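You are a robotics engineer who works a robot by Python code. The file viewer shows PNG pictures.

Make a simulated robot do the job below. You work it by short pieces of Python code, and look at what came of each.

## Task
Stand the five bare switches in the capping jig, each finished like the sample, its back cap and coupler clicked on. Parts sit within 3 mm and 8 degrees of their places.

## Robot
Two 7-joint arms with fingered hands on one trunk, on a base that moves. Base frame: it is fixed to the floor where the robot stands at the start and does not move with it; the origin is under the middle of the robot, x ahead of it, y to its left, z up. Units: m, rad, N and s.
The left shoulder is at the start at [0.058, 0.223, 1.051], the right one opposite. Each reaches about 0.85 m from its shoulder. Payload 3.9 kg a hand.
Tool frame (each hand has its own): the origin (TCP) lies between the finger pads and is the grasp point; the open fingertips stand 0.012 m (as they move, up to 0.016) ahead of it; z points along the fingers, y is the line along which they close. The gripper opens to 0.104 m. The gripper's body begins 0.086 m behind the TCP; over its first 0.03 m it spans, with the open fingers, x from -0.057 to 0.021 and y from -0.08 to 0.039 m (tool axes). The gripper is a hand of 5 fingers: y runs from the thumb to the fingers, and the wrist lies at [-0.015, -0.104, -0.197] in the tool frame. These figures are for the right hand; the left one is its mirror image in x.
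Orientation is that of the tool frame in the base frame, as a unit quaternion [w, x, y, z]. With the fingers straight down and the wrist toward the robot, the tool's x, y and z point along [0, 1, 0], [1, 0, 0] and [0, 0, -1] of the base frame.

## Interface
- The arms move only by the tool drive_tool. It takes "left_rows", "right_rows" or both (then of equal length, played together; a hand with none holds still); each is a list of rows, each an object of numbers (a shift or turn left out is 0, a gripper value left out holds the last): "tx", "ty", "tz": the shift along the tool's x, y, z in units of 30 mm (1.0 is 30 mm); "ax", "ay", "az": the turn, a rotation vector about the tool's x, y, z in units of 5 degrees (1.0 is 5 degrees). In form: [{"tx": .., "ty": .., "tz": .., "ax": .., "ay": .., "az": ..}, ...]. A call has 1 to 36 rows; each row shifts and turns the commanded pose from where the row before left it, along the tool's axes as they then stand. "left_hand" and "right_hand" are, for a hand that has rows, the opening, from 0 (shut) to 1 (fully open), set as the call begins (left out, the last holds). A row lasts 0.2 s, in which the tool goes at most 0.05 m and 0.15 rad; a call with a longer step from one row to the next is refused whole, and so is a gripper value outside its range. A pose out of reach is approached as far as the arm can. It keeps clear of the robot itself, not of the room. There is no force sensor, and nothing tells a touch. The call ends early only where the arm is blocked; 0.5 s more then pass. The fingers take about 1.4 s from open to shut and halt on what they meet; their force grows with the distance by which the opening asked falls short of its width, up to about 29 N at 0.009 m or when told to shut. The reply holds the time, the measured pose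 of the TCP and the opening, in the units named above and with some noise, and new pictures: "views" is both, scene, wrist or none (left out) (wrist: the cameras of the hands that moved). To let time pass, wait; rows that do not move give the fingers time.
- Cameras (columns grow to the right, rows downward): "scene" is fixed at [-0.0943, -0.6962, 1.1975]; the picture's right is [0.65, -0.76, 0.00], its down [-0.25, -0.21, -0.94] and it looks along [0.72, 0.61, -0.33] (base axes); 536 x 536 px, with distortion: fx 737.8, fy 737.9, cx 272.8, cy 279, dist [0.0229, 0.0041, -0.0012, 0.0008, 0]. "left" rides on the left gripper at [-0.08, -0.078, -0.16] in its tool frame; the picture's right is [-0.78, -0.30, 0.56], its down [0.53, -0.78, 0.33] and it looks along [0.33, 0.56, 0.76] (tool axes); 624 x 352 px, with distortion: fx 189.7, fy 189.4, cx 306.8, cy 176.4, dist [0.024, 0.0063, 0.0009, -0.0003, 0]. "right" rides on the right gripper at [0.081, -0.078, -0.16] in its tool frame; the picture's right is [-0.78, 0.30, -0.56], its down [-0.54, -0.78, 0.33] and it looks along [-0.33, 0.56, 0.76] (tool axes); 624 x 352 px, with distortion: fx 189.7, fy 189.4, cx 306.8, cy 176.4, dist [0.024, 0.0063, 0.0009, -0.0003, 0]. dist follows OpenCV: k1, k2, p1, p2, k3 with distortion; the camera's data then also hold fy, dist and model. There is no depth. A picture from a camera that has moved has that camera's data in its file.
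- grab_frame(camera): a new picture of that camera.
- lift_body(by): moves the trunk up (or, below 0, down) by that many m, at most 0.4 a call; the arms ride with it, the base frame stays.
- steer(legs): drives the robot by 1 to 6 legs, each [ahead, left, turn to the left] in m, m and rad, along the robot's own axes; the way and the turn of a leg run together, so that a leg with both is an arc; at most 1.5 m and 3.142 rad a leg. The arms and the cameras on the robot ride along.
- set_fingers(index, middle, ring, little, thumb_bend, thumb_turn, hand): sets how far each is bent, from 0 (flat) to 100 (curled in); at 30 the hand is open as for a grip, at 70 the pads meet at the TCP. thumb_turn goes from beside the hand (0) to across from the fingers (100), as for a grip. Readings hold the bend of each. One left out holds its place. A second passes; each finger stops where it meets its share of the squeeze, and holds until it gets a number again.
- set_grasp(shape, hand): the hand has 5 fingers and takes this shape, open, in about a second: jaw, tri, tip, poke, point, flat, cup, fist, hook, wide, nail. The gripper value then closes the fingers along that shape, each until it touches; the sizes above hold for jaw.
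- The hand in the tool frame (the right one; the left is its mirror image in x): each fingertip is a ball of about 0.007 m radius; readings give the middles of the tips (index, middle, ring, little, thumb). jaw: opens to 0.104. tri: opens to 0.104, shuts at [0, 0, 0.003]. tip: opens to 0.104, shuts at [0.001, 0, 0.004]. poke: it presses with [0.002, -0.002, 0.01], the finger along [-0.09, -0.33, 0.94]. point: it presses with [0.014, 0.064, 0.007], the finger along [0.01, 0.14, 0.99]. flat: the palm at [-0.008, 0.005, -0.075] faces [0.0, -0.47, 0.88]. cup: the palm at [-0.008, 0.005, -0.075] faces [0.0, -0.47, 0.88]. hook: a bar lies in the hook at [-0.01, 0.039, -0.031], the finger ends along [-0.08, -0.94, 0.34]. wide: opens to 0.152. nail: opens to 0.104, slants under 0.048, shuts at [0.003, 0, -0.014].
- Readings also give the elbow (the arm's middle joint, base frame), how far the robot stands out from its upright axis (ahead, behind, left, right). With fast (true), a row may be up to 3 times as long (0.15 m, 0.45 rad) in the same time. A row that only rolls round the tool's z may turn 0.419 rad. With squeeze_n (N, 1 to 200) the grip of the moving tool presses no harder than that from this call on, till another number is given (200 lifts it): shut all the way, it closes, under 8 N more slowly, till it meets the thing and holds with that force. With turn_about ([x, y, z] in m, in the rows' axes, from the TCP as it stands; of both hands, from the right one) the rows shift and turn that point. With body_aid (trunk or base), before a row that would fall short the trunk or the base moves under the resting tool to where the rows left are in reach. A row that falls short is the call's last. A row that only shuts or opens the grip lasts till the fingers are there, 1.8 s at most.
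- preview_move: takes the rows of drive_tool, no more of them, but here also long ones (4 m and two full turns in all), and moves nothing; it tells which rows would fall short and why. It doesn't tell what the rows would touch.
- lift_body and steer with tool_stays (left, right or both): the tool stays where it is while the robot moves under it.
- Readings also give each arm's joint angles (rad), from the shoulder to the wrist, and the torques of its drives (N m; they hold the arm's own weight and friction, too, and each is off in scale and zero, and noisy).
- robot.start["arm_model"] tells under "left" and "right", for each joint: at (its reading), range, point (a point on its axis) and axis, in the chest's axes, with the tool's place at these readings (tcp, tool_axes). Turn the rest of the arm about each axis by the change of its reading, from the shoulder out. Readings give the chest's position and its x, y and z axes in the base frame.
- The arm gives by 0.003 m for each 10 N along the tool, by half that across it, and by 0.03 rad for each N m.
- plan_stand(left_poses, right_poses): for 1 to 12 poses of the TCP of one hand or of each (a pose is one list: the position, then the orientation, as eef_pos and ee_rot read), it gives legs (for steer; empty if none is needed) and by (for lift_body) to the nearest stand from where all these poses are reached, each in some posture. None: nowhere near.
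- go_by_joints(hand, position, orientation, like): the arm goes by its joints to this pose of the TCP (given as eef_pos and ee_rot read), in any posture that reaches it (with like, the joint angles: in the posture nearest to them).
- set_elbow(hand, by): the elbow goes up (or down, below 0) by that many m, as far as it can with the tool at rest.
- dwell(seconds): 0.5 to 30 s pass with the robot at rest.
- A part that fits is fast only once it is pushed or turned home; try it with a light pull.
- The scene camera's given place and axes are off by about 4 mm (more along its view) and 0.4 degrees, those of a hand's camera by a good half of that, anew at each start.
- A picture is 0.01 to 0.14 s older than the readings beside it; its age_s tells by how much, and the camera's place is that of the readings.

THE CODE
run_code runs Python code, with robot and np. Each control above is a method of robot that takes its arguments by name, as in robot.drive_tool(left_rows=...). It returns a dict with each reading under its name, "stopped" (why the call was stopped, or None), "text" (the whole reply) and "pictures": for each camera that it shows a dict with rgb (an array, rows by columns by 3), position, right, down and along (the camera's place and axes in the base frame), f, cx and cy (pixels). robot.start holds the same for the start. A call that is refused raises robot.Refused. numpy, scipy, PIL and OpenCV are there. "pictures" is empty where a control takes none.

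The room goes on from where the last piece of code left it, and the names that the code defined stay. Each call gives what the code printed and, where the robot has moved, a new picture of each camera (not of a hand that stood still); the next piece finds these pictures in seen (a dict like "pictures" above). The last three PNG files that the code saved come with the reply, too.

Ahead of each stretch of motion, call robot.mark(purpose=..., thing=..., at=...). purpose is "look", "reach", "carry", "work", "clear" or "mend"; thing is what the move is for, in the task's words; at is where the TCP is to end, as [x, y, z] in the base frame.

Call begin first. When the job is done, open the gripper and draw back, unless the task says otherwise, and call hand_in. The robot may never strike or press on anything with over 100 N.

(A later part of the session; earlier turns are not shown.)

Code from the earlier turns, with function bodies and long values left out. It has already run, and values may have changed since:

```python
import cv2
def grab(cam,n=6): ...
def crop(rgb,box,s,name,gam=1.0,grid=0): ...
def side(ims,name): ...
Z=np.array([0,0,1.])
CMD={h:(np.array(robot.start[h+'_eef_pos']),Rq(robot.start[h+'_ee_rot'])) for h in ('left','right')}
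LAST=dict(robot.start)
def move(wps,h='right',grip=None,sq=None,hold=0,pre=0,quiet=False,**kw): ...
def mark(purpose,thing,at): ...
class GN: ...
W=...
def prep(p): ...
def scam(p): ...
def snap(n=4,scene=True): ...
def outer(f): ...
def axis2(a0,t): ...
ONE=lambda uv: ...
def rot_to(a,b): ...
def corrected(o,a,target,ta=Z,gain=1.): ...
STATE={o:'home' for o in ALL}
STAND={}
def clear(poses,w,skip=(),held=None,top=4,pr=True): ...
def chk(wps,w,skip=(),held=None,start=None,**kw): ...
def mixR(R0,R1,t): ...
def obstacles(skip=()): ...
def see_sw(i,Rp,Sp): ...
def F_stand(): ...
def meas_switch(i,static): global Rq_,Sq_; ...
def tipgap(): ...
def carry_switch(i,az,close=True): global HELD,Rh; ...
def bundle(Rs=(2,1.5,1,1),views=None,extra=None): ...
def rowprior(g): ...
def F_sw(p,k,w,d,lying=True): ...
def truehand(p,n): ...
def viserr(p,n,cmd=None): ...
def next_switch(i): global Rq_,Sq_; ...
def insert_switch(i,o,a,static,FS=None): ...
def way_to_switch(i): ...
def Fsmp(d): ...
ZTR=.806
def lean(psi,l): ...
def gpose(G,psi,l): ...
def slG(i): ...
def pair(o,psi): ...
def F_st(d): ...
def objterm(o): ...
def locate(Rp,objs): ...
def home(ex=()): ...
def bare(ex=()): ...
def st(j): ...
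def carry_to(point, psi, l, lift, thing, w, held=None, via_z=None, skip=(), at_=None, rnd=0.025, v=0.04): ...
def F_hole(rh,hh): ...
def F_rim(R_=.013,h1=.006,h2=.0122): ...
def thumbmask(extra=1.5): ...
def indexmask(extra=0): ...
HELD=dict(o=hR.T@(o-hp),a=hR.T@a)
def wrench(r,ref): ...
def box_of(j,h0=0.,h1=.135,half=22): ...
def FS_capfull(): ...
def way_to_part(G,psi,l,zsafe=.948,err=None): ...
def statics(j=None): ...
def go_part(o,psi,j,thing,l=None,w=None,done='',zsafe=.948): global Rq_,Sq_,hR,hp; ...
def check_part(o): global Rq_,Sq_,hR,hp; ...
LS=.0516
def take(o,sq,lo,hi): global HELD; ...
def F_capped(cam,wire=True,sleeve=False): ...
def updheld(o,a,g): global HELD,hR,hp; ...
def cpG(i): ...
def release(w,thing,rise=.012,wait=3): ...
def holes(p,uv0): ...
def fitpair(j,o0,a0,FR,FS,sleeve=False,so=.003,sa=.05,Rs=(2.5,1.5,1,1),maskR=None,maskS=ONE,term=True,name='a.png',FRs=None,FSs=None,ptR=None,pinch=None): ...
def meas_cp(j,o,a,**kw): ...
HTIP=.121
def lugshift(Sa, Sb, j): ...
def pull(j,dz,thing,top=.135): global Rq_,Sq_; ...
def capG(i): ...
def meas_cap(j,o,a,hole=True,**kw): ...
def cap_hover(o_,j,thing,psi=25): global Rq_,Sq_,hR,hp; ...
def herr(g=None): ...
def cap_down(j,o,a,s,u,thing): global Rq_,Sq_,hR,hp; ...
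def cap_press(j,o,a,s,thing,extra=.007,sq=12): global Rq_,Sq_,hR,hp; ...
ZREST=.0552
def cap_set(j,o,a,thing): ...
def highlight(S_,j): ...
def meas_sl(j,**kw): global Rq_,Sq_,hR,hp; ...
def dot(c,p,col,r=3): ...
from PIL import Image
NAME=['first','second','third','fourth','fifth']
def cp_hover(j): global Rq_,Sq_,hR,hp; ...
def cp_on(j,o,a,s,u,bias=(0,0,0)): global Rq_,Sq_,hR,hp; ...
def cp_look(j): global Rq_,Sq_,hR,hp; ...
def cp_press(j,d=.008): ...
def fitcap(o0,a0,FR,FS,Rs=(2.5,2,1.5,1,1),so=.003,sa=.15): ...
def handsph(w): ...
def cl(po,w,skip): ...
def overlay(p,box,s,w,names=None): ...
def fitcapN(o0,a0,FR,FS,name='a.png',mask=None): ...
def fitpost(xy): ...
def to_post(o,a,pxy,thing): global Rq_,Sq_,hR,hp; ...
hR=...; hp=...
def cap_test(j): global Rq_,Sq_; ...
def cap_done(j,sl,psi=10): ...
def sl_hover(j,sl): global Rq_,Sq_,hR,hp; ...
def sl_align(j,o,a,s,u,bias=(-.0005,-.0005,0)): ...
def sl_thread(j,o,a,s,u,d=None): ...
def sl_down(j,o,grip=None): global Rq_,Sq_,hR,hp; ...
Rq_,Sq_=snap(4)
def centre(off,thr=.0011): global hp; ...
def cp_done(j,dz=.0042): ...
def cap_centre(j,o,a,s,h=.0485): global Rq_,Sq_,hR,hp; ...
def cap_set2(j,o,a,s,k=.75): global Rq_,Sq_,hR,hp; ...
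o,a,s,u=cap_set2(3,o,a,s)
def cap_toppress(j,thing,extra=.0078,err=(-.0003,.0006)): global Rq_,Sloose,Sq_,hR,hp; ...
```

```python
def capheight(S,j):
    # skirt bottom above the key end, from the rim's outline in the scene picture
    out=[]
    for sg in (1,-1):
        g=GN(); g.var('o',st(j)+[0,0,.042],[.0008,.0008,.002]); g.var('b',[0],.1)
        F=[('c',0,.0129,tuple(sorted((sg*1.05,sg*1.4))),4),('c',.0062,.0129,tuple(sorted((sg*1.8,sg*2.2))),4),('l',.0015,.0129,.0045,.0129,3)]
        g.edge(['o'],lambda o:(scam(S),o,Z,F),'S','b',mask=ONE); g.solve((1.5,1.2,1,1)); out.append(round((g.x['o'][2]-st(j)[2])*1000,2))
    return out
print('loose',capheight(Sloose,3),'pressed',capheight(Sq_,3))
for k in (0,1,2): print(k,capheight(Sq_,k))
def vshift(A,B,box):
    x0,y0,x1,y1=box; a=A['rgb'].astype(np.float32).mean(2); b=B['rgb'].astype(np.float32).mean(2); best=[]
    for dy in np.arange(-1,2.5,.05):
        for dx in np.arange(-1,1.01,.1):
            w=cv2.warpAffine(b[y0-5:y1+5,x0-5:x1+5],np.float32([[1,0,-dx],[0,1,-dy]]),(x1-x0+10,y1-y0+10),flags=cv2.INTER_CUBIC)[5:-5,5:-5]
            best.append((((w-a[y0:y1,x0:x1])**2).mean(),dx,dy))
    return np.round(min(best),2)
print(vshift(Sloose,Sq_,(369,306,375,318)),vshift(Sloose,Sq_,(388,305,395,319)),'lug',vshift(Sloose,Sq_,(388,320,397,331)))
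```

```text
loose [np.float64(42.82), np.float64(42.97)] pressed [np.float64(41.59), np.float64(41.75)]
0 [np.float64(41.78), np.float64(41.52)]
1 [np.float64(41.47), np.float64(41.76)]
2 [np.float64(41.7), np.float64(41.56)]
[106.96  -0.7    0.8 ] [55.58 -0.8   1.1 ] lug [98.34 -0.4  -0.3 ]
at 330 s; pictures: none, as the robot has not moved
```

```python
cap_test(3)
```

```text
t 334.1 stop None p [ 0.6695 -0.2292  0.8577] err mm [1.1 0.6 0.8] deg [-0.02  0.03 -0.01] w 0.0217 q [ 1.86  1.07 -1.74  1.26  2.04 -1.04 -0.43]
(np.float64(0.0358), array([ 0.0002, -0.0001,  0.0033]))
cam-based err mm [0.1 1.5 0.2] deg [-0.06 -0.05  0.07]
t 335.4 stop None p [ 0.6698 -0.2304  0.8629] err mm [ 1.4 -0.6 -0. ] deg [-0.02  0.03 -0.01] w 0.0214 q [ 1.86  1.07 -1.73  1.25  2.04 -1.06 -0.42]
cam-based err mm [ 1.3  0.6 -0.7] deg [ 0.02 -0.12  0.04]
switch came up by 6.9 mm
at 335 s; pictures: scene, right, b.png
```

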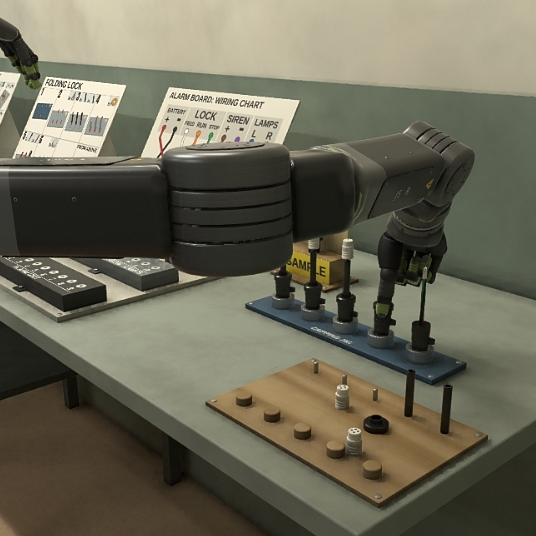

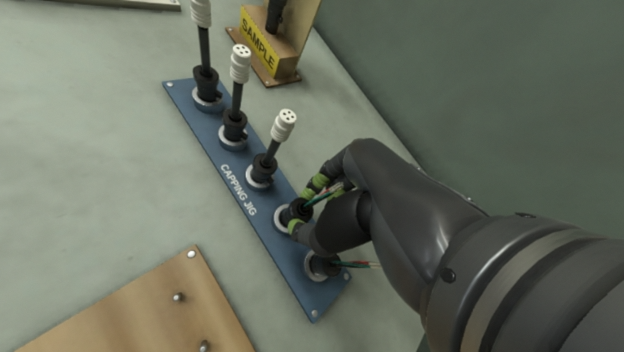

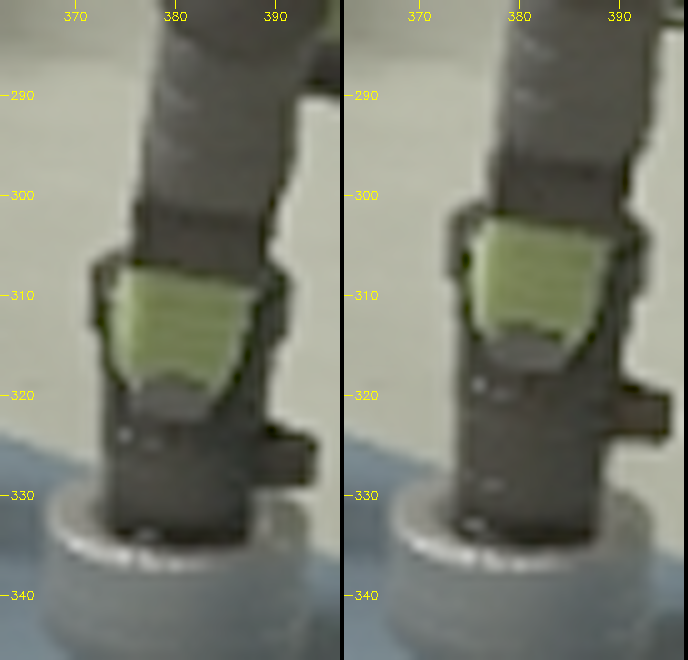

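```python
off=cap_done(3,'sl3')
```

```text
clear mm: st3-mD 5.4 @0, st4-lD 17.6 @0, sl4-rD 25.6 @58, cap3-thT 35.0 @58 of 59
10 rows: every row is in reach
right fingertips at the last pose, as now bent (base frame): [[0.557, -0.346, 0.851], [0.53, -0.364, 0.901], [0.53, -0.381, 0.908], [0.53, -0.394, 0.913], [0.507, -0.354, 0.852]]
t 342.5 stop None p [ 0.5338 -0.3506  0.855 ] err mm [2.3 0.1 0.5] deg [-0.02 -0.19 -0.18] w 0.0192 q [ 1.95  1.59 -1.78  1.58  1.86 -0.98 -0.35]
cam-based err mm [ 1.8 -0.9  0.5] deg [-0.03 -0.06 -0.25]
loc 92 pts; n [-1.  -0.7 -0.5  0.7 -0.4  0.3] sd [0.26 0.29 0.24] hand err [1.7 0.5 0.6] [ 0.01 -0.08 -0.24]
part - pinch (tool mm) [ 0.6 -1.4  0.4] gap 0.0373 elbow [0.1372, -0.3435, 1.0511]
at 343 s; pictures: scene, right, a.png
```

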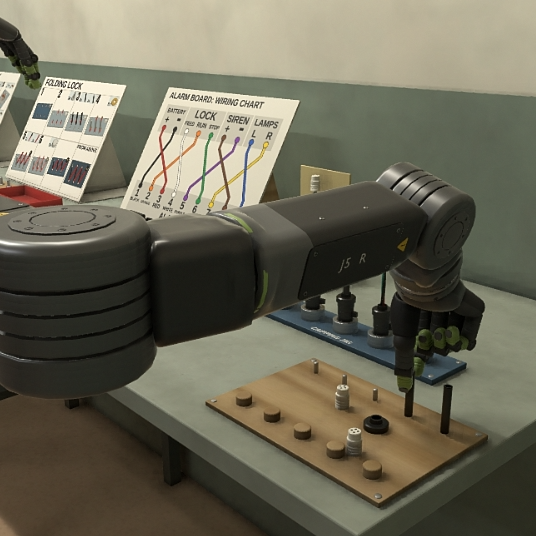

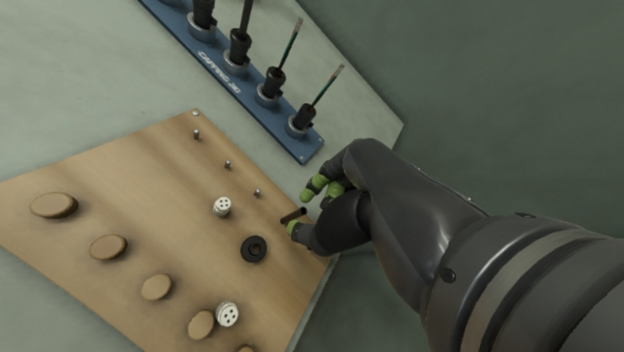

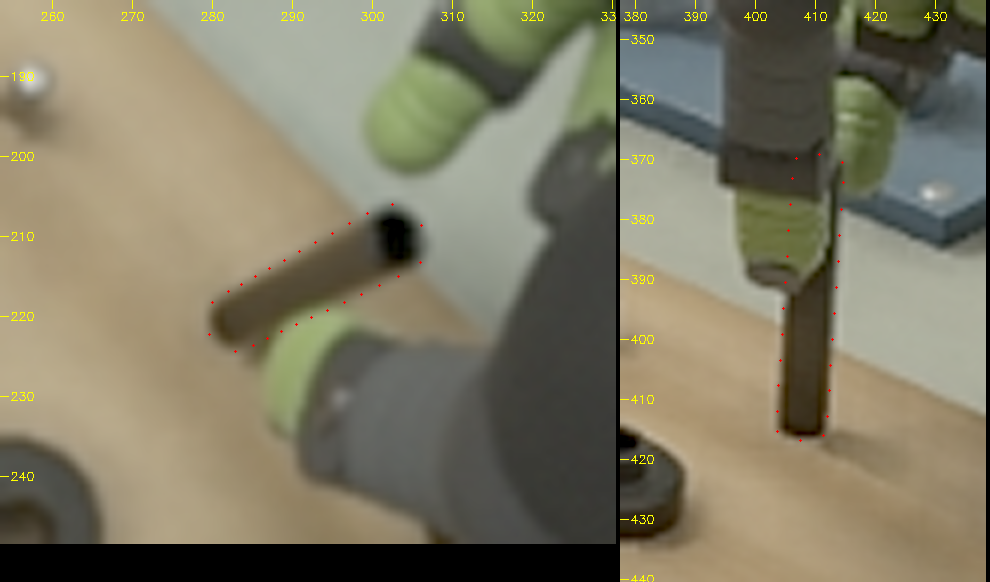

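```python
res=sl_hover(3,'sl3')
if res: o,a,s,u=res
```

```text
t 343.7 stop None p [ 0.5335 -0.3506  0.8547] err mm [2.  0.1 0.2] deg [-0.03 -0.03 -0.17] w 0.0026 q [ 1.95  1.59 -1.78  1.59  1.86 -0.98 -0.35]
tips 0.0186 [0.0008 0.0008 0.0039] [0.0013, 0.0101, 0.0046] [0.0004, -0.0085, 0.0031]
clear mm: st3-held 5.5 @55, cap3-held 31.7 @0, sl4-thT 32.6 @0, st4-held 42.0 @39 of 56
9 rows: every row is in reach
right fingertips at the last pose, as now bent (base frame): [[0.677, -0.225, 0.979], [0.665, -0.242, 1.032], [0.665, -0.259, 1.039], [0.666, -0.271, 1.044], [0.658, -0.23, 0.98]]
t 345.9 stop None p [ 0.6667 -0.2278  0.983 ] err mm [0.4 1.  0.2] deg [ 0.04 -0.02 -0.26] w 0.0036 q [ 2.07  1.12 -1.65  1.44  1.74 -1.16  0.07]
[0.2754, -0.3191, 1.1078] (np.float64(0.0186), array([0.0008, 0.0008, 0.0039]))
cam-based err mm [ 0.2  1.9 -0.3] deg [ 0.07 -0.01 -0.26]
loc 76 pts; n [ 0.  -0.2 -0.2  0.5 -0.4 -0.3] sd [0.4  0.39 0.4 ] hand err [ 0.2  2.1 -0.1] [ 0.09 -0.01 -0.22]
objR:22/0.09 objS:31/0.13 swR:26/0.26 swS:51/0.20 n [-0.2 -0.2  0.1  0.2  0.3 -0.1] hand err [ 0.3  2.1 -0.4] [ 0.06 -0.03 -0.26]
part [ 0.6668 -0.2255  0.9867] sd [0.55 0.38 0.32] axis [0.0596 0.0014 0.9982] [0.73 0.52] | switch [-0.26 -0.16  0.12] axis [-0.0012 -0.0006  1.    ]
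sleeve foot - tip [-2.9105  2.6043  5.5833]
at 346 s; pictures: scene, right, a.png
```

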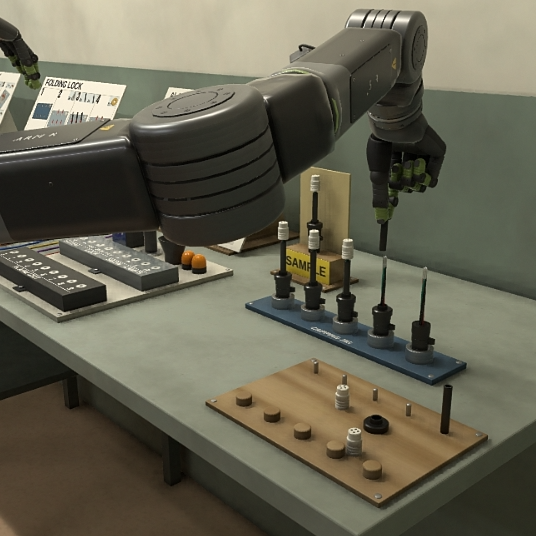

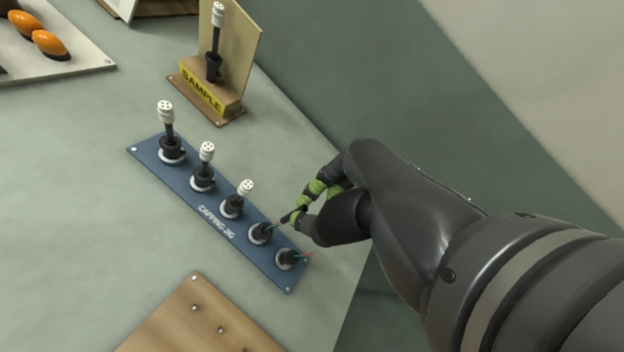

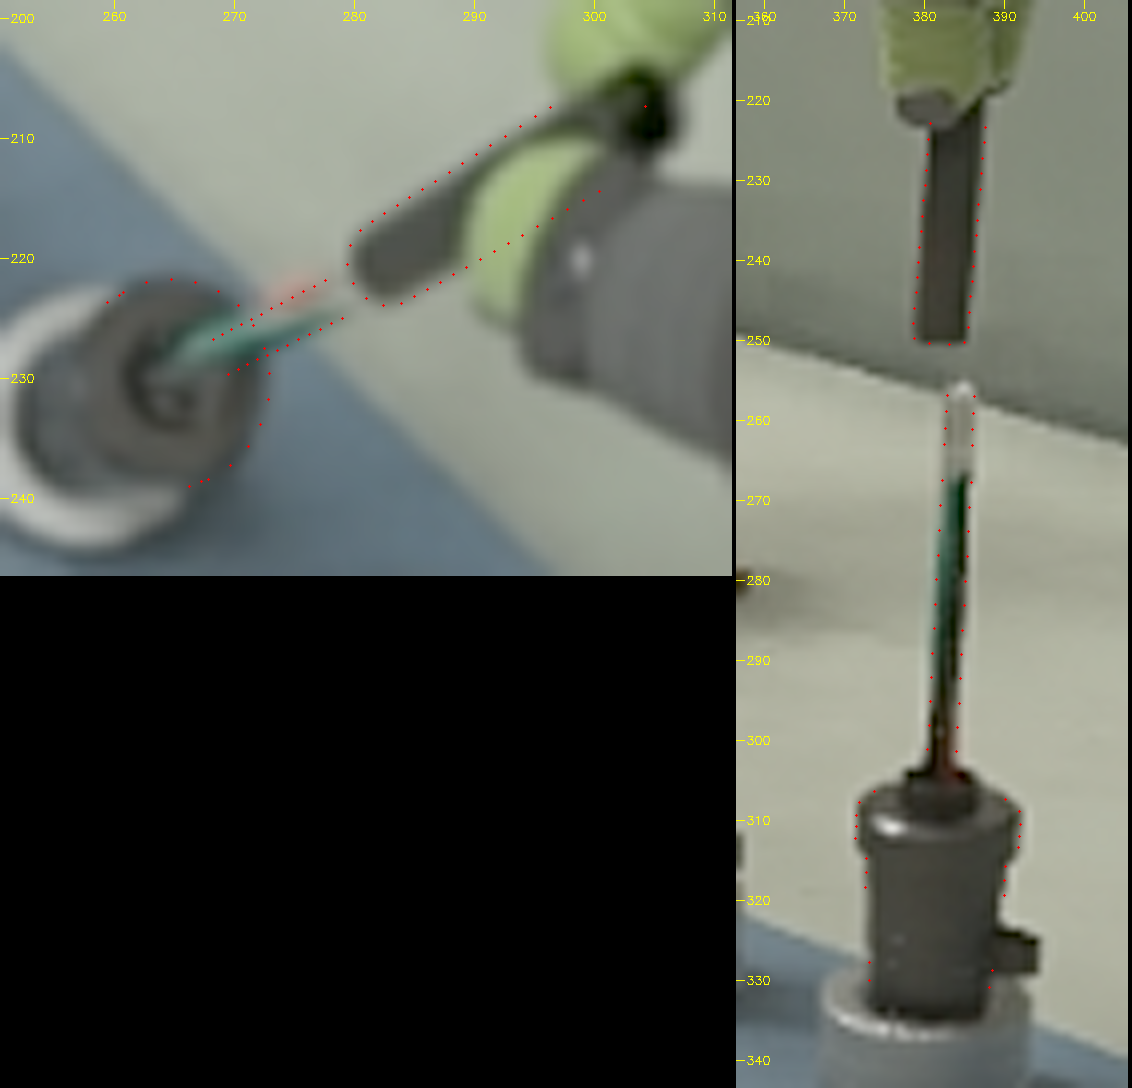

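```python
o,a,s,u=sl_align(3,o,a,s,u,bias=(0,.0003,0))
```

```text
in hand {'o': array([ 0.0015,  0.0004, -0.0041]), 'a': array([ 0.0793,  0.061 , -0.995 ])}
t 346.5 stop None p [ 0.667  -0.2291  0.9805] err mm [0.6 2.1 0.7] deg [ 0.08  0.31 -0.31] w 0.0036 q [ 2.06  1.16 -1.64  1.49  1.72 -1.1   0.07]
cam-based err mm [0.8 2.  2.2] deg [ 0.05  0.15 -0.28]
loc 91 pts; n [-0.3  0.8  0.1 -0.4 -0.6 -1. ] sd [0.39 0.39 0.37] hand err [0.2 1.8 1.5] [ 0.03  0.2  -0.23]
objR:22/0.10 objS:31/0.15 swR:25/0.25 swS:51/0.19 n [-0.4  0.6  0.1 -0.8 -0.1 -0.3] hand err [0.2 1.8 1.6] [ 0.02  0.19 -0.29]
part [ 0.6668 -0.2283  0.9845] sd [0.47 0.35 0.38] axis [-0.0008  0.0052  1.    ] [0.62 0.48] | switch [0.17 0.1  0.12] axis [-0.0003  0.      1.    ]
sleeve foot - tip [-0.1931 -0.5906  3.3292]
at 347 s; pictures: scene, right, a.png
```

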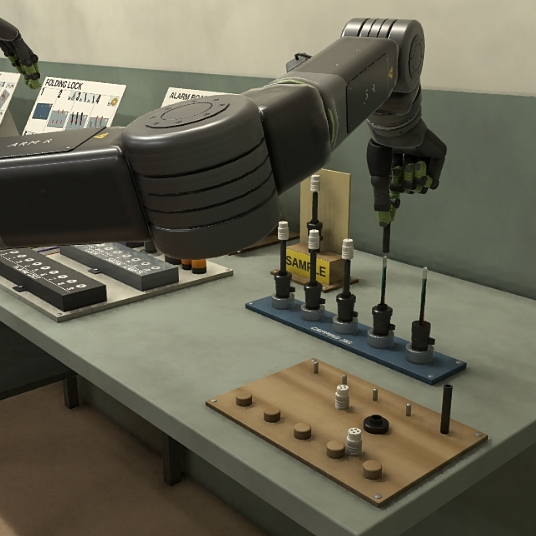

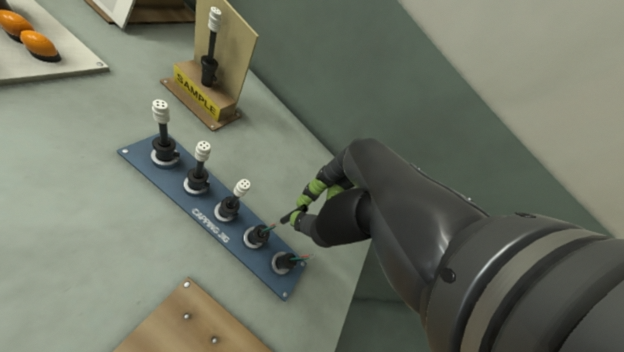

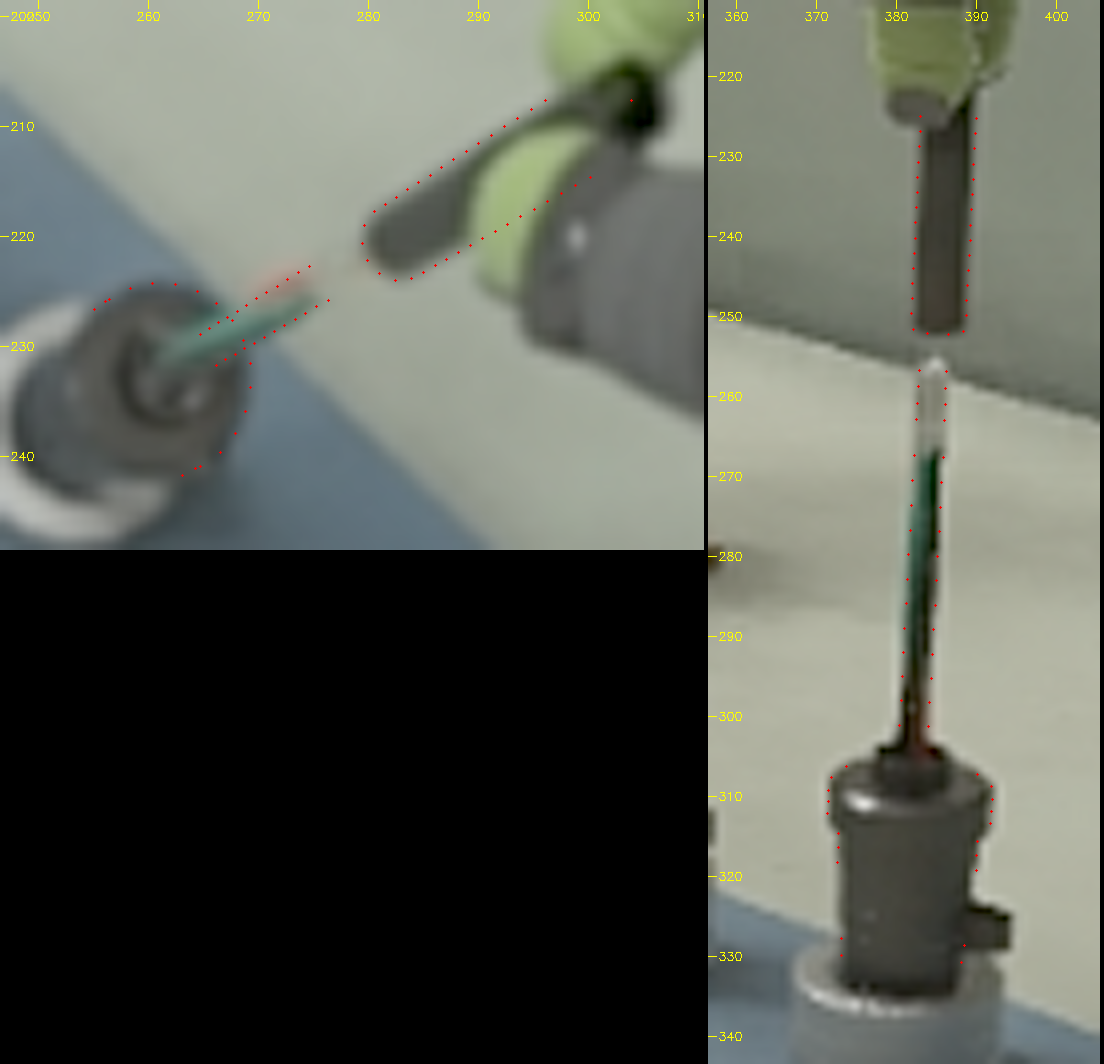

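```python
def sl_thread(j,o_,a_,s_,u_,d=None):
    global o,a,s,u
    updheld(o_,a_,fitpair.g); off_=(o_-a_*LS)-(s_+u_*HTIP)
    p,R=CMD['right']; d=np.r_[-off_[:2]*.7,0] if d is None else np.array(d)
    move([(p+d-[0,0,.0005],R),(p+d-[0,0,.015],R)],v=.004,rnd=.0005)
    o,a,s,u=meas_sl(j,so=.0015,sa=.02,term=False); off_=(o-a*LS)-(s+u*HTIP); print(tipgap())
    if off_[2]<-.007 and np.hypot(*off_[:2])<.0016 and a[2]>.9988:
        updheld(o,a,fitpair.g); Image.open('a.png').save('b.png'); sl_down(j,o); return True
    print('NOT THREADED?')
ok=sl_thread(3,o,a,s,u)
```

```text
in hand {'o': array([ 0.0014,  0.0005, -0.0029]), 'a': array([ 0.0842,  0.0571, -0.9948])}
t 348.6 stop None p [ 0.6678 -0.2317  0.9659] err mm [ 1.3 -0.9  1.1] deg [-0.02 -0.35 -0.34] w 0.0036 q [ 2.02  1.18 -1.65  1.51  1.7  -1.05  0.07]
cam-based err mm [2.7 1.9 0.2] deg [ 0.06 -0.27 -0.32]
loc 71 pts; n [ 0.3  1.2 -0.6 -0.7 -0.4 -1.5] sd [0.37 0.38 0.36] hand err [1.5 1.  0.2] [ 0.01 -0.21 -0.27]
objR:23/0.15 objS:31/0.17 swR:28/0.30 swS:43/0.19 n [ 0.2  1.  -0.3 -1.6  0.4 -0.6] hand err [1.7 0.9 0.1] [-0.01 -0.21 -0.35]
part [ 0.6682 -0.2287  0.9687] sd [0.46 0.35 0.36] axis [ 0.0011 -0.0111  0.9999] [0.63 0.49] | switch [0.56 0.18 0.08] axis [ 0.0007 -0.0016  1.    ]
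sleeve foot - tip [  0.5955  -0.0387 -12.3721]
(np.float64(0.0186), array([0.0008, 0.0008, 0.0039]))
in hand {'o': array([ 0.0015,  0.0004, -0.0037]), 'a': array([ 0.0661,  0.0631, -0.9958])}
t 350.9 stop None p [ 0.6682 -0.2315  0.9042] err mm [ 1.7 -0.7  1.2] deg [-0.02 -0.35 -0.34] w 0.0036 q [ 1.97  1.2  -1.76  1.55  1.69 -0.89  0.06]
cam-based err mm [-0.1 -1.8  0.3] deg [-0.01 -0.17 -0.3 ]
loc 28 pts; n [-0.4 -1.7  0.2  1.5 -0.3  0.4] sd [0.38 0.35 0.58] hand err [ 1.2 -0.3  0.6] [ 0.05 -0.23 -0.27]
sleeve top above key end by hand pose [ 0.7789 -1.8599 99.0295] (np.float64(0.0186), array([0.0008, 0.0008, 0.0039]))
at 351 s; pictures: scene, right, b.png, a.png
```

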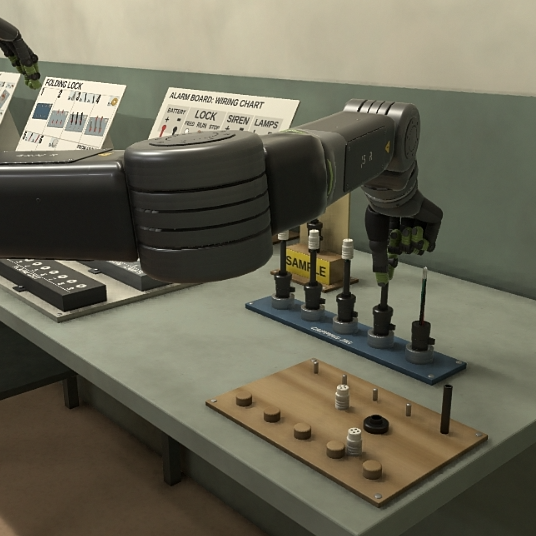

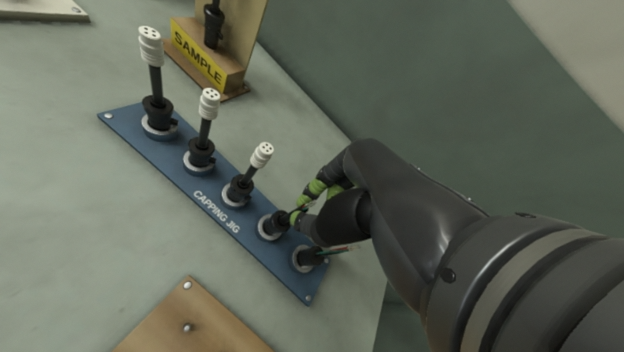

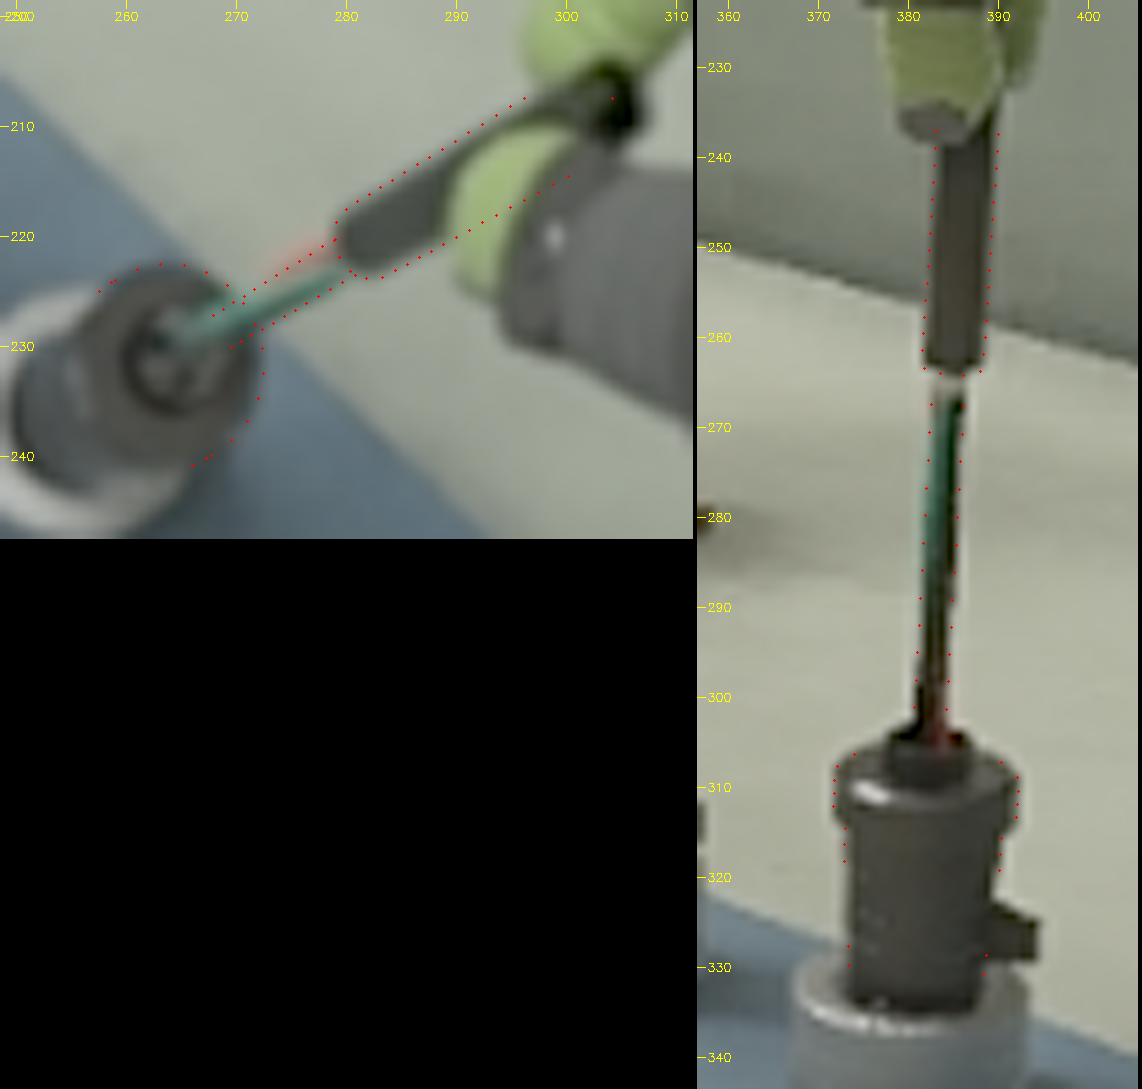

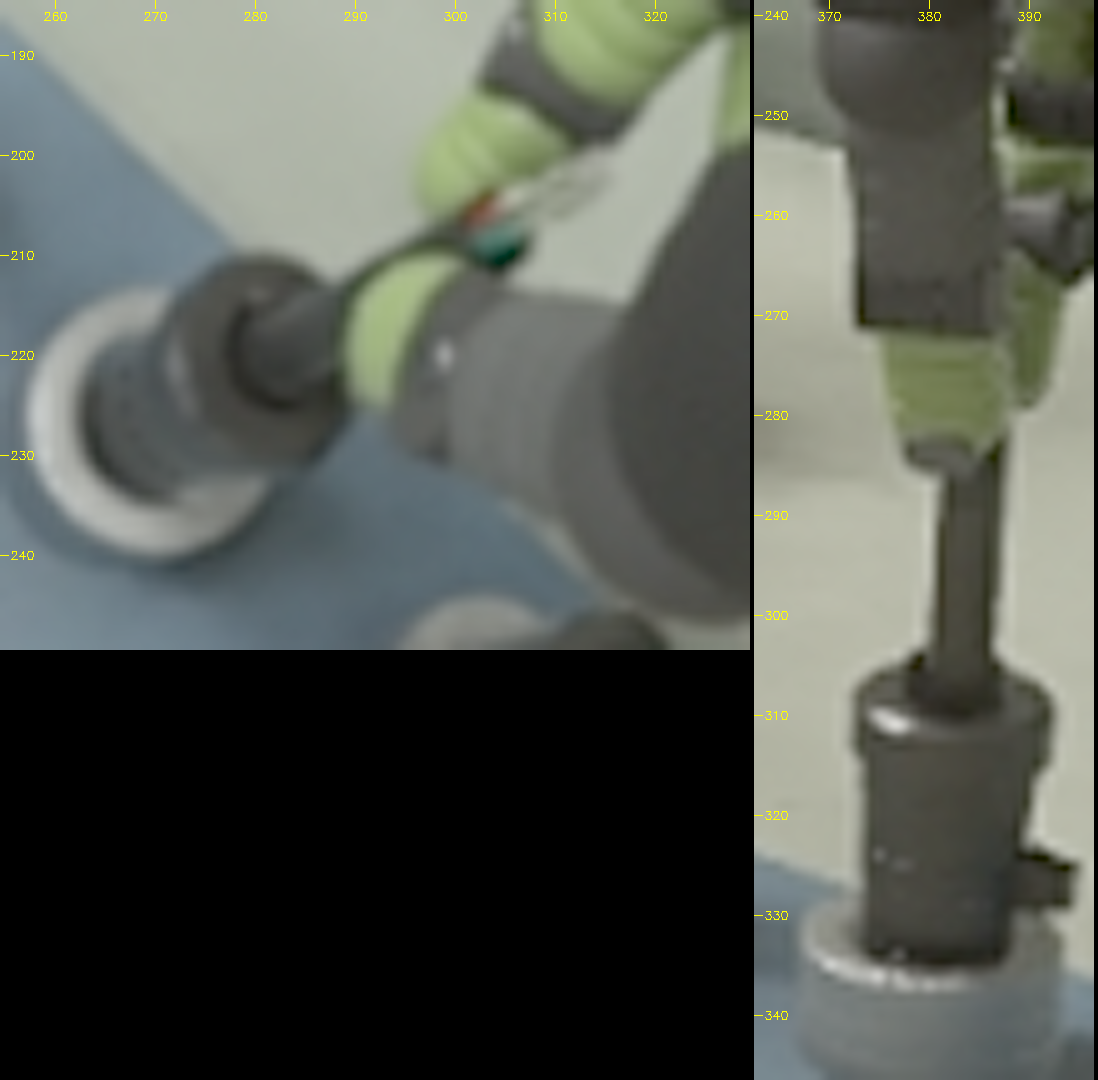

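```python
_obstacles2=obstacles
POSTS={0:(.4374,-.1981),2:(.4257,-.2895),4:(.4136,-.3809)}
def obstacles(skip=()):
    C,K=_obstacles2(skip)
    C+=[(x,y,.0088,ZTR+.0095,'post%d'%k) for k,(x,y) in POSTS.items() if 'post%d'%k not in skip]
    C+=[(*W['sl%d'%i],.0025,ZTR+.016,'pin%d'%i) for i in range(5) if STATE['sl%d'%i]!='home']
    return C,K
STAND[3]='sl'
release(.025,'fourth sleeve')
wps=go_part('cp3',40,3,'fourth coupler')
if wps:
    move(wps,rnd=.015); off=check_part('cp3')
```

```text
clear mm: st3-ixT 7.4 @0, post4-thT 8.5 @69, post-thT 11.6 @69, cap3-ixT 20.5 @69 of 70
11 rows: every row is in reach
right fingertips at the last pose, as now bent (base frame): [[0.45, -0.334, 0.824], [0.432, -0.35, 0.877], [0.439, -0.364, 0.887], [0.445, -0.372, 0.894], [0.419, -0.36, 0.825]]
t 356.7 stop None p [ 0.436  -0.3467  0.8285] err mm [2.7 0.2 0.6] deg [-0.18 -0.02 -0.31] w 0.0231 q [ 2.    1.86 -1.82  1.78  1.96 -1.09 -1.05]
cam-based err mm [ 2.7  1.  -0.4] deg [-0.16 -0.16 -0.3 ]
loc 49 pts; n [ 0.2 -0.  -0.2  0.2  0.6 -0.5] sd [0.36 0.37 0.62] hand err [2.8 1.  0. ] [-0.18 -0.19 -0.28]
part - pinch (tool mm) [ 1.1 -2.6 -0.5] gap 0.040400000000000005 elbow [0.0539, -0.3255, 1.0252]
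at 357 s; pictures: scene, right, a.png
```

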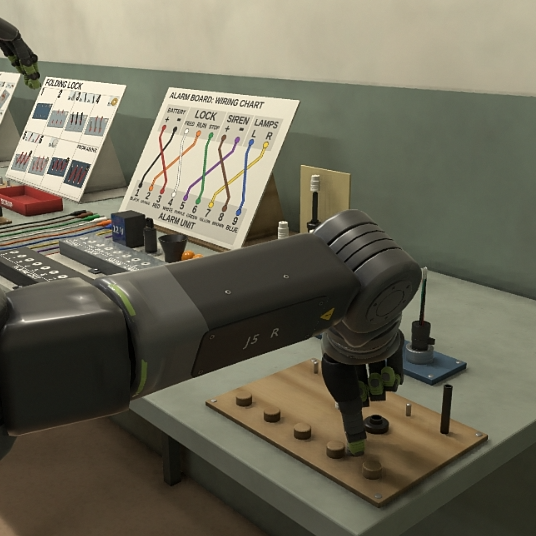

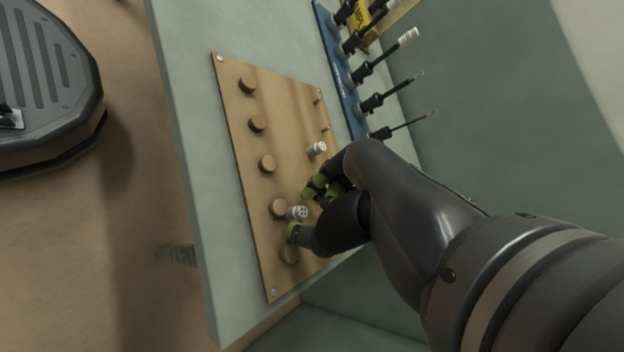

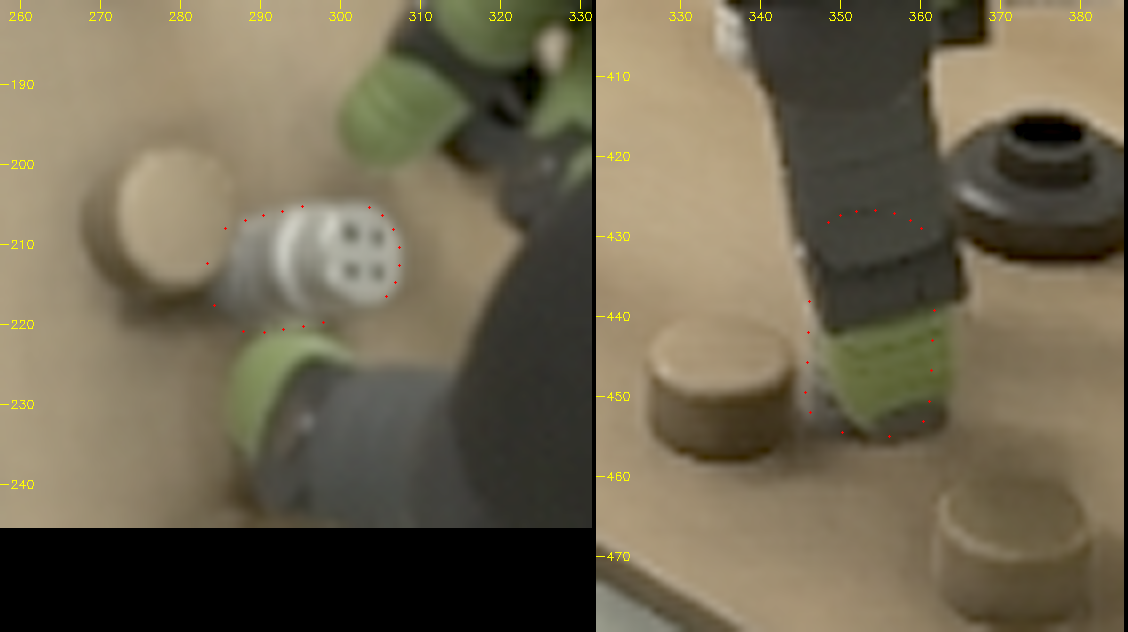

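```python
centre(off*[.5,.75,1])
if take('cp3',7,.019,.029):
    o,a,s,u=cp_hover(3)
```

```text
t 358.7 stop None p [ 0.432  -0.3473  0.8281] err mm [0.6 0.4 0.2] deg [-0.18 -0.02 -0.31] w 0.0101 q [ 2.    1.87 -1.82  1.78  1.96 -1.1  -1.05]
tips 0.0239 [ 0.0006 -0.0006  0.0032] [0.0008, 0.0114, 0.0038] [0.0004, -0.0125, 0.0026]
clear mm: st3-held 5.7 @70, post-held 7.4 @0, post4-thT 22.2 @0, cap3-ixT 34.2 @0 of 71
11 rows: every row is in reach
right fingertips at the last pose, as now bent (base frame): [[0.679, -0.226, 0.953], [0.665, -0.229, 1.01], [0.664, -0.245, 1.02], [0.664, -0.254, 1.027], [0.655, -0.231, 0.954]]
t 362.0 stop None p [ 0.6675 -0.2281  0.9578] err mm [0.  0.1 1.2] deg [ 0.05 -0.16 -0.3 ] w 0.0101 q [ 1.98  1.13 -1.59  1.61  1.43 -1.16  0.18]
[0.2758, -0.3187, 1.0924] (np.float64(0.0239), array([ 0.0006, -0.0006,  0.0032]))
cam-based err mm [-0.7 -0.6  1.4] deg [ 0.12 -0.3  -0.16]
loc 51 pts; n [-0.3 -0.8  0.2  0.7 -0.3  0.7] sd [0.4  0.37 0.51] hand err [-0.   0.2  1.2] [ 0.18 -0.33 -0.15]
holes [304.9583 210.4167]
objR:12/0.19 objS:16/0.31 swR:28/0.18 swS:47/0.20 n [-0.3 -0.8  0.   0.8 -0.2  0.7] hand err [-0.1  0.3  1.4] [ 0.18 -0.34 -0.15]
part [ 0.6662 -0.2289  0.9605] sd [0.39 0.34 0.34] axis [ 0.0165 -0.0124  0.9998] [1.01 1.11] | switch [0.46 0.41 0.12] axis [-0.0005  0.0006  1.    ]
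coupler foot - tip [-1.4372 -1.0242  6.9578]
at 362 s; pictures: scene, right, a.png
```

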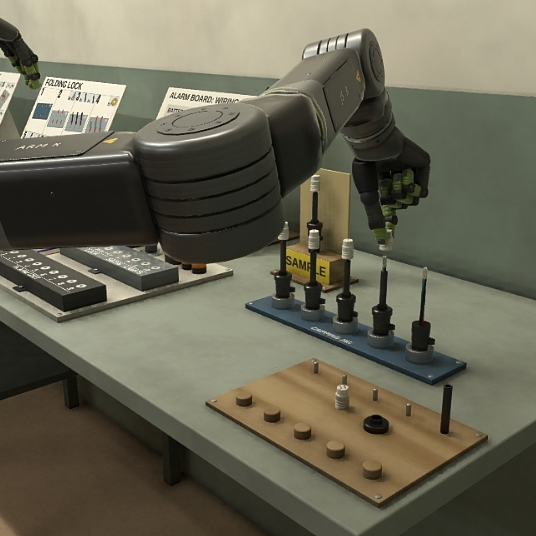

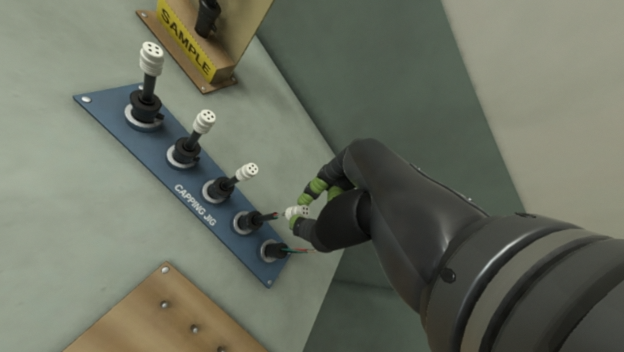

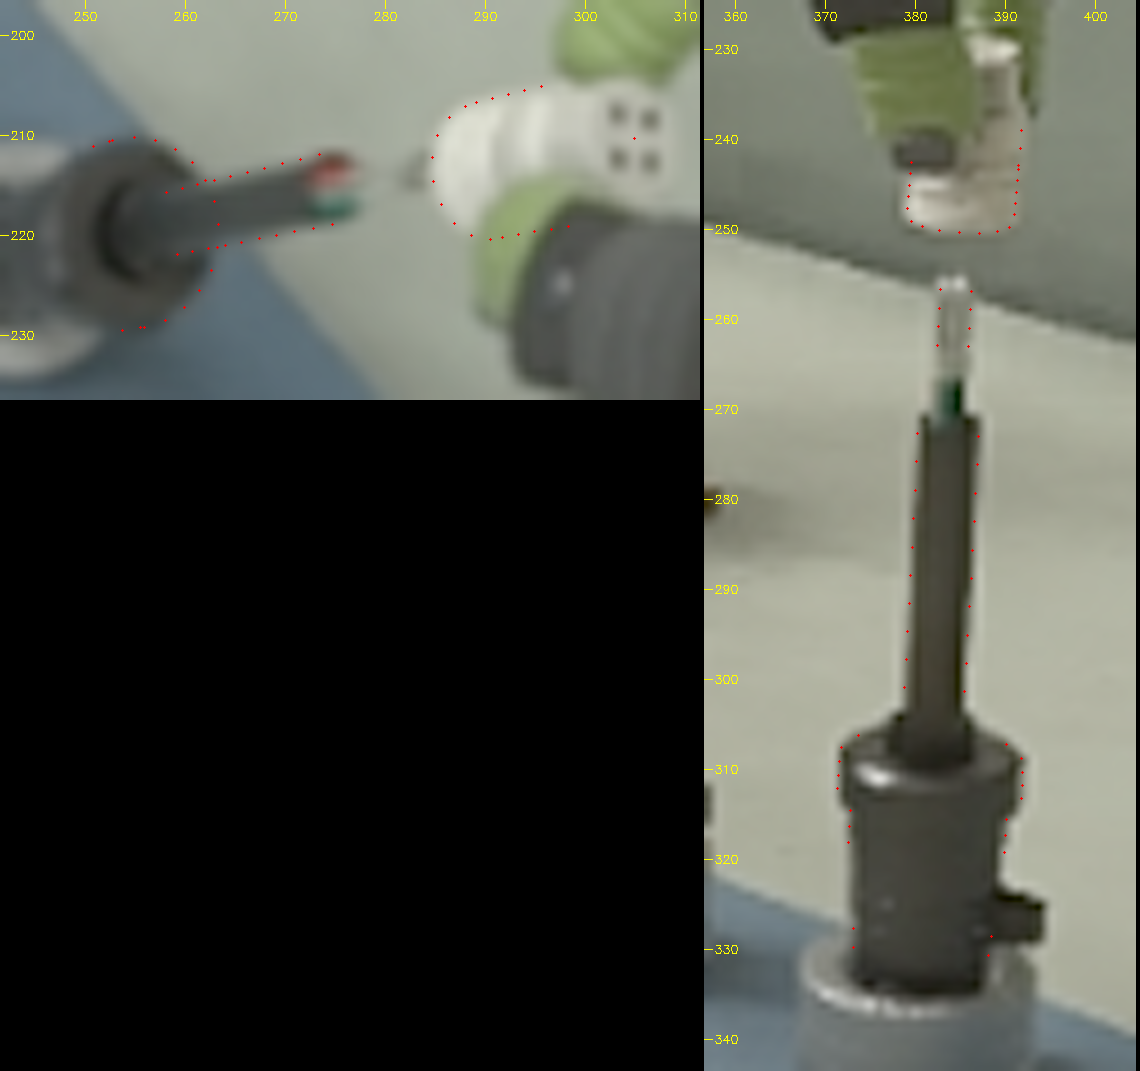

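```python
o,a,s,u=cp_on(3,o,a,s,u,bias=(-.0005,-.0003,0))
```

```text
in hand {'o': array([-0.0011, -0.0012, -0.0024]), 'a': array([-0.1566,  0.0209, -0.9874])}
t 363.9 stop None p [ 0.6692 -0.2285  0.9349] err mm [ 1.  -1.2  1.7] deg [-0.03 -0.2  -0.11] w 0.0101 q [ 2.    1.15 -1.67  1.64  1.42 -1.09  0.2 ]
cam-based err mm [ 0.1 -1.2  2.1] deg [-0.01 -0.09 -0.15]
loc 45 pts; n [-0.6 -1.   0.7  1.2 -0.4  0.6] sd [0.38 0.35 0.51] hand err [ 1.2 -0.1  1.4] [ 0.05 -0.13 -0.12]
holes [305.0417 210.4167]
objR:12/0.27 objS:9/0.44 swR:28/0.14 swS:39/0.20 n [-0.5 -1.   0.6  1.5 -0.5  0.8] hand err [ 1.1 -0.2  1.5] [ 0.07 -0.15 -0.12]
part [ 0.6688 -0.229   0.9364] sd [0.44 0.4  0.49] axis [ 0.0239 -0.0245  0.9994] [1.08 1.2 ] | switch [0.91 0.21 0.07] axis [ 0.0035 -0.0035  1.    ]
coupler top - key end [  0.9819  -1.1244 127.9255] (np.float64(0.0239), array([ 0.0006, -0.0006,  0.0032]))
at 364 s; pictures: scene, right, a.png
```

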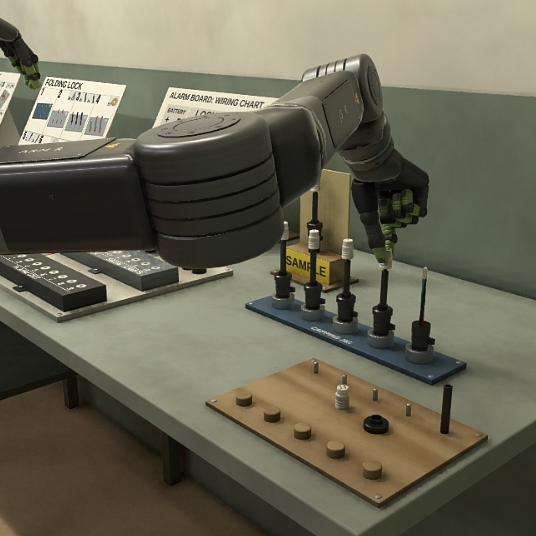

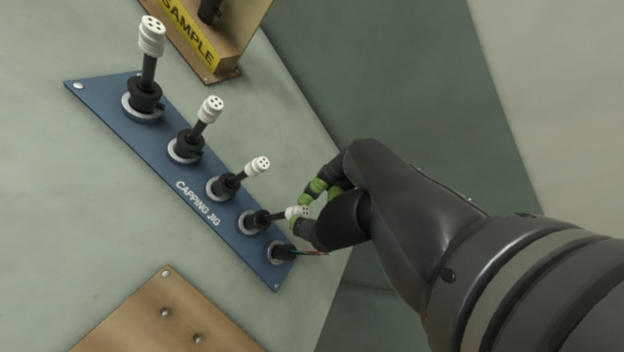

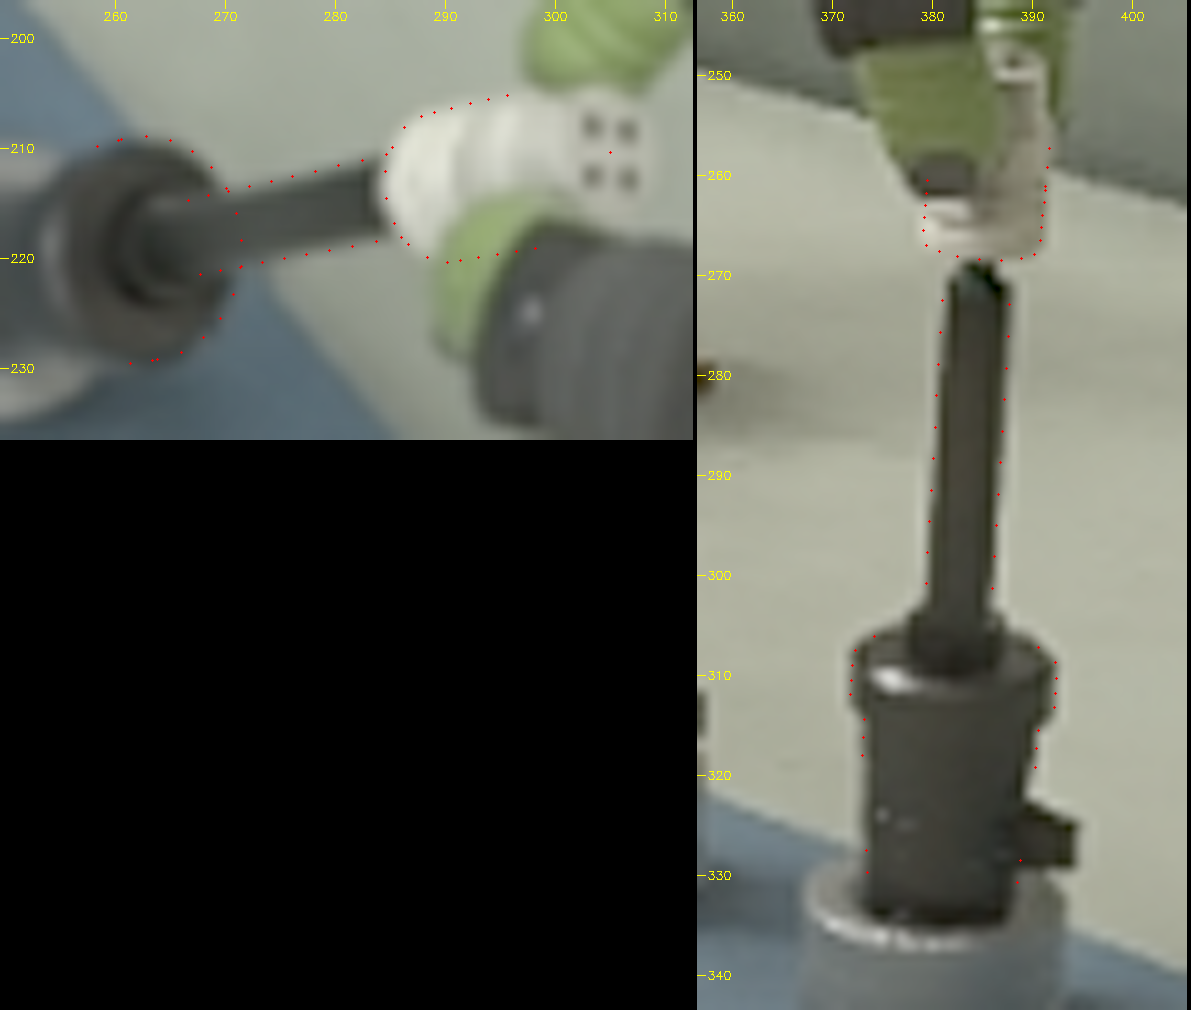

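```python
def cp_press(j,d=.008,dxy=(0,0)):
    p,R=CMD['right']; ref=dict(LAST); pe=p+[dxy[0],dxy[1],-d]; mark('work','press the '+NAME[j]+' coupler home',pe)
    move([(pe,R)],v=.0025,sq=10,grip=0,pre=1,hold=2); print('force',wrench(LAST,ref))
    return cp_look(j)
o,a,s,u=cp_press(3,.0075,(-.002,.0003))
if (o-s)[2]<.1270: pull(3,.010,'fourth coupler')
```

```text
t 365.6 stop None p [ 0.6673 -0.2261  0.9315] err mm [1.1 0.9 5.8] deg [ 0.07 -0.44 -0.09] w 0.0108 q [ 2.    1.16 -1.67  1.65  1.4  -1.08  0.21]
force [0.2 1.  7.2]
cam-based err mm [-0.7 -0.4  6.2] deg [-0.02 -0.46 -0.14]
loc 47 pts; n [-0.5 -1.2  0.7  1.3 -0.4  0.7] sd [0.38 0.35 0.51] hand err [0.5 0.7 5.6] [ 0.05 -0.5  -0.11]
holes [306.2917 210.4583]
objR:12/0.16 objS:9/0.34 swR:27/0.20 swS:39/0.18 n [-0.5 -1.2  0.7  1.6 -0.4  0.9] hand err [0.5 0.7 5.7] [ 0.06 -0.51 -0.1 ]
part [ 0.6662 -0.2283  0.9344] sd [0.41 0.36 0.39] axis [ 0.0087 -0.0168  0.9998] [1.08 1.15] | switch [0.02 0.12 0.12] axis [-0.0002 -0.0001  1.    ]
coupler top - key end [ -0.6368  -0.3752 125.8221] (np.float64(0.0245), array([-0.    , -0.0009,  0.003 ]))
t 366.9 stop None p [ 0.6657 -0.2273  0.937 ] err mm [-0.5 -0.3  1.3] deg [ 0.04 -0.11 -0.12] w 0.0105 q [ 2.    1.15 -1.66  1.65  1.41 -1.1   0.21]
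cam-based err mm [-0.3  1.8  0.8] deg [ 0.09 -0.02 -0.16]
switch came up by 1.9 mm
at 367 s; pictures: scene, a.png, b.png
```

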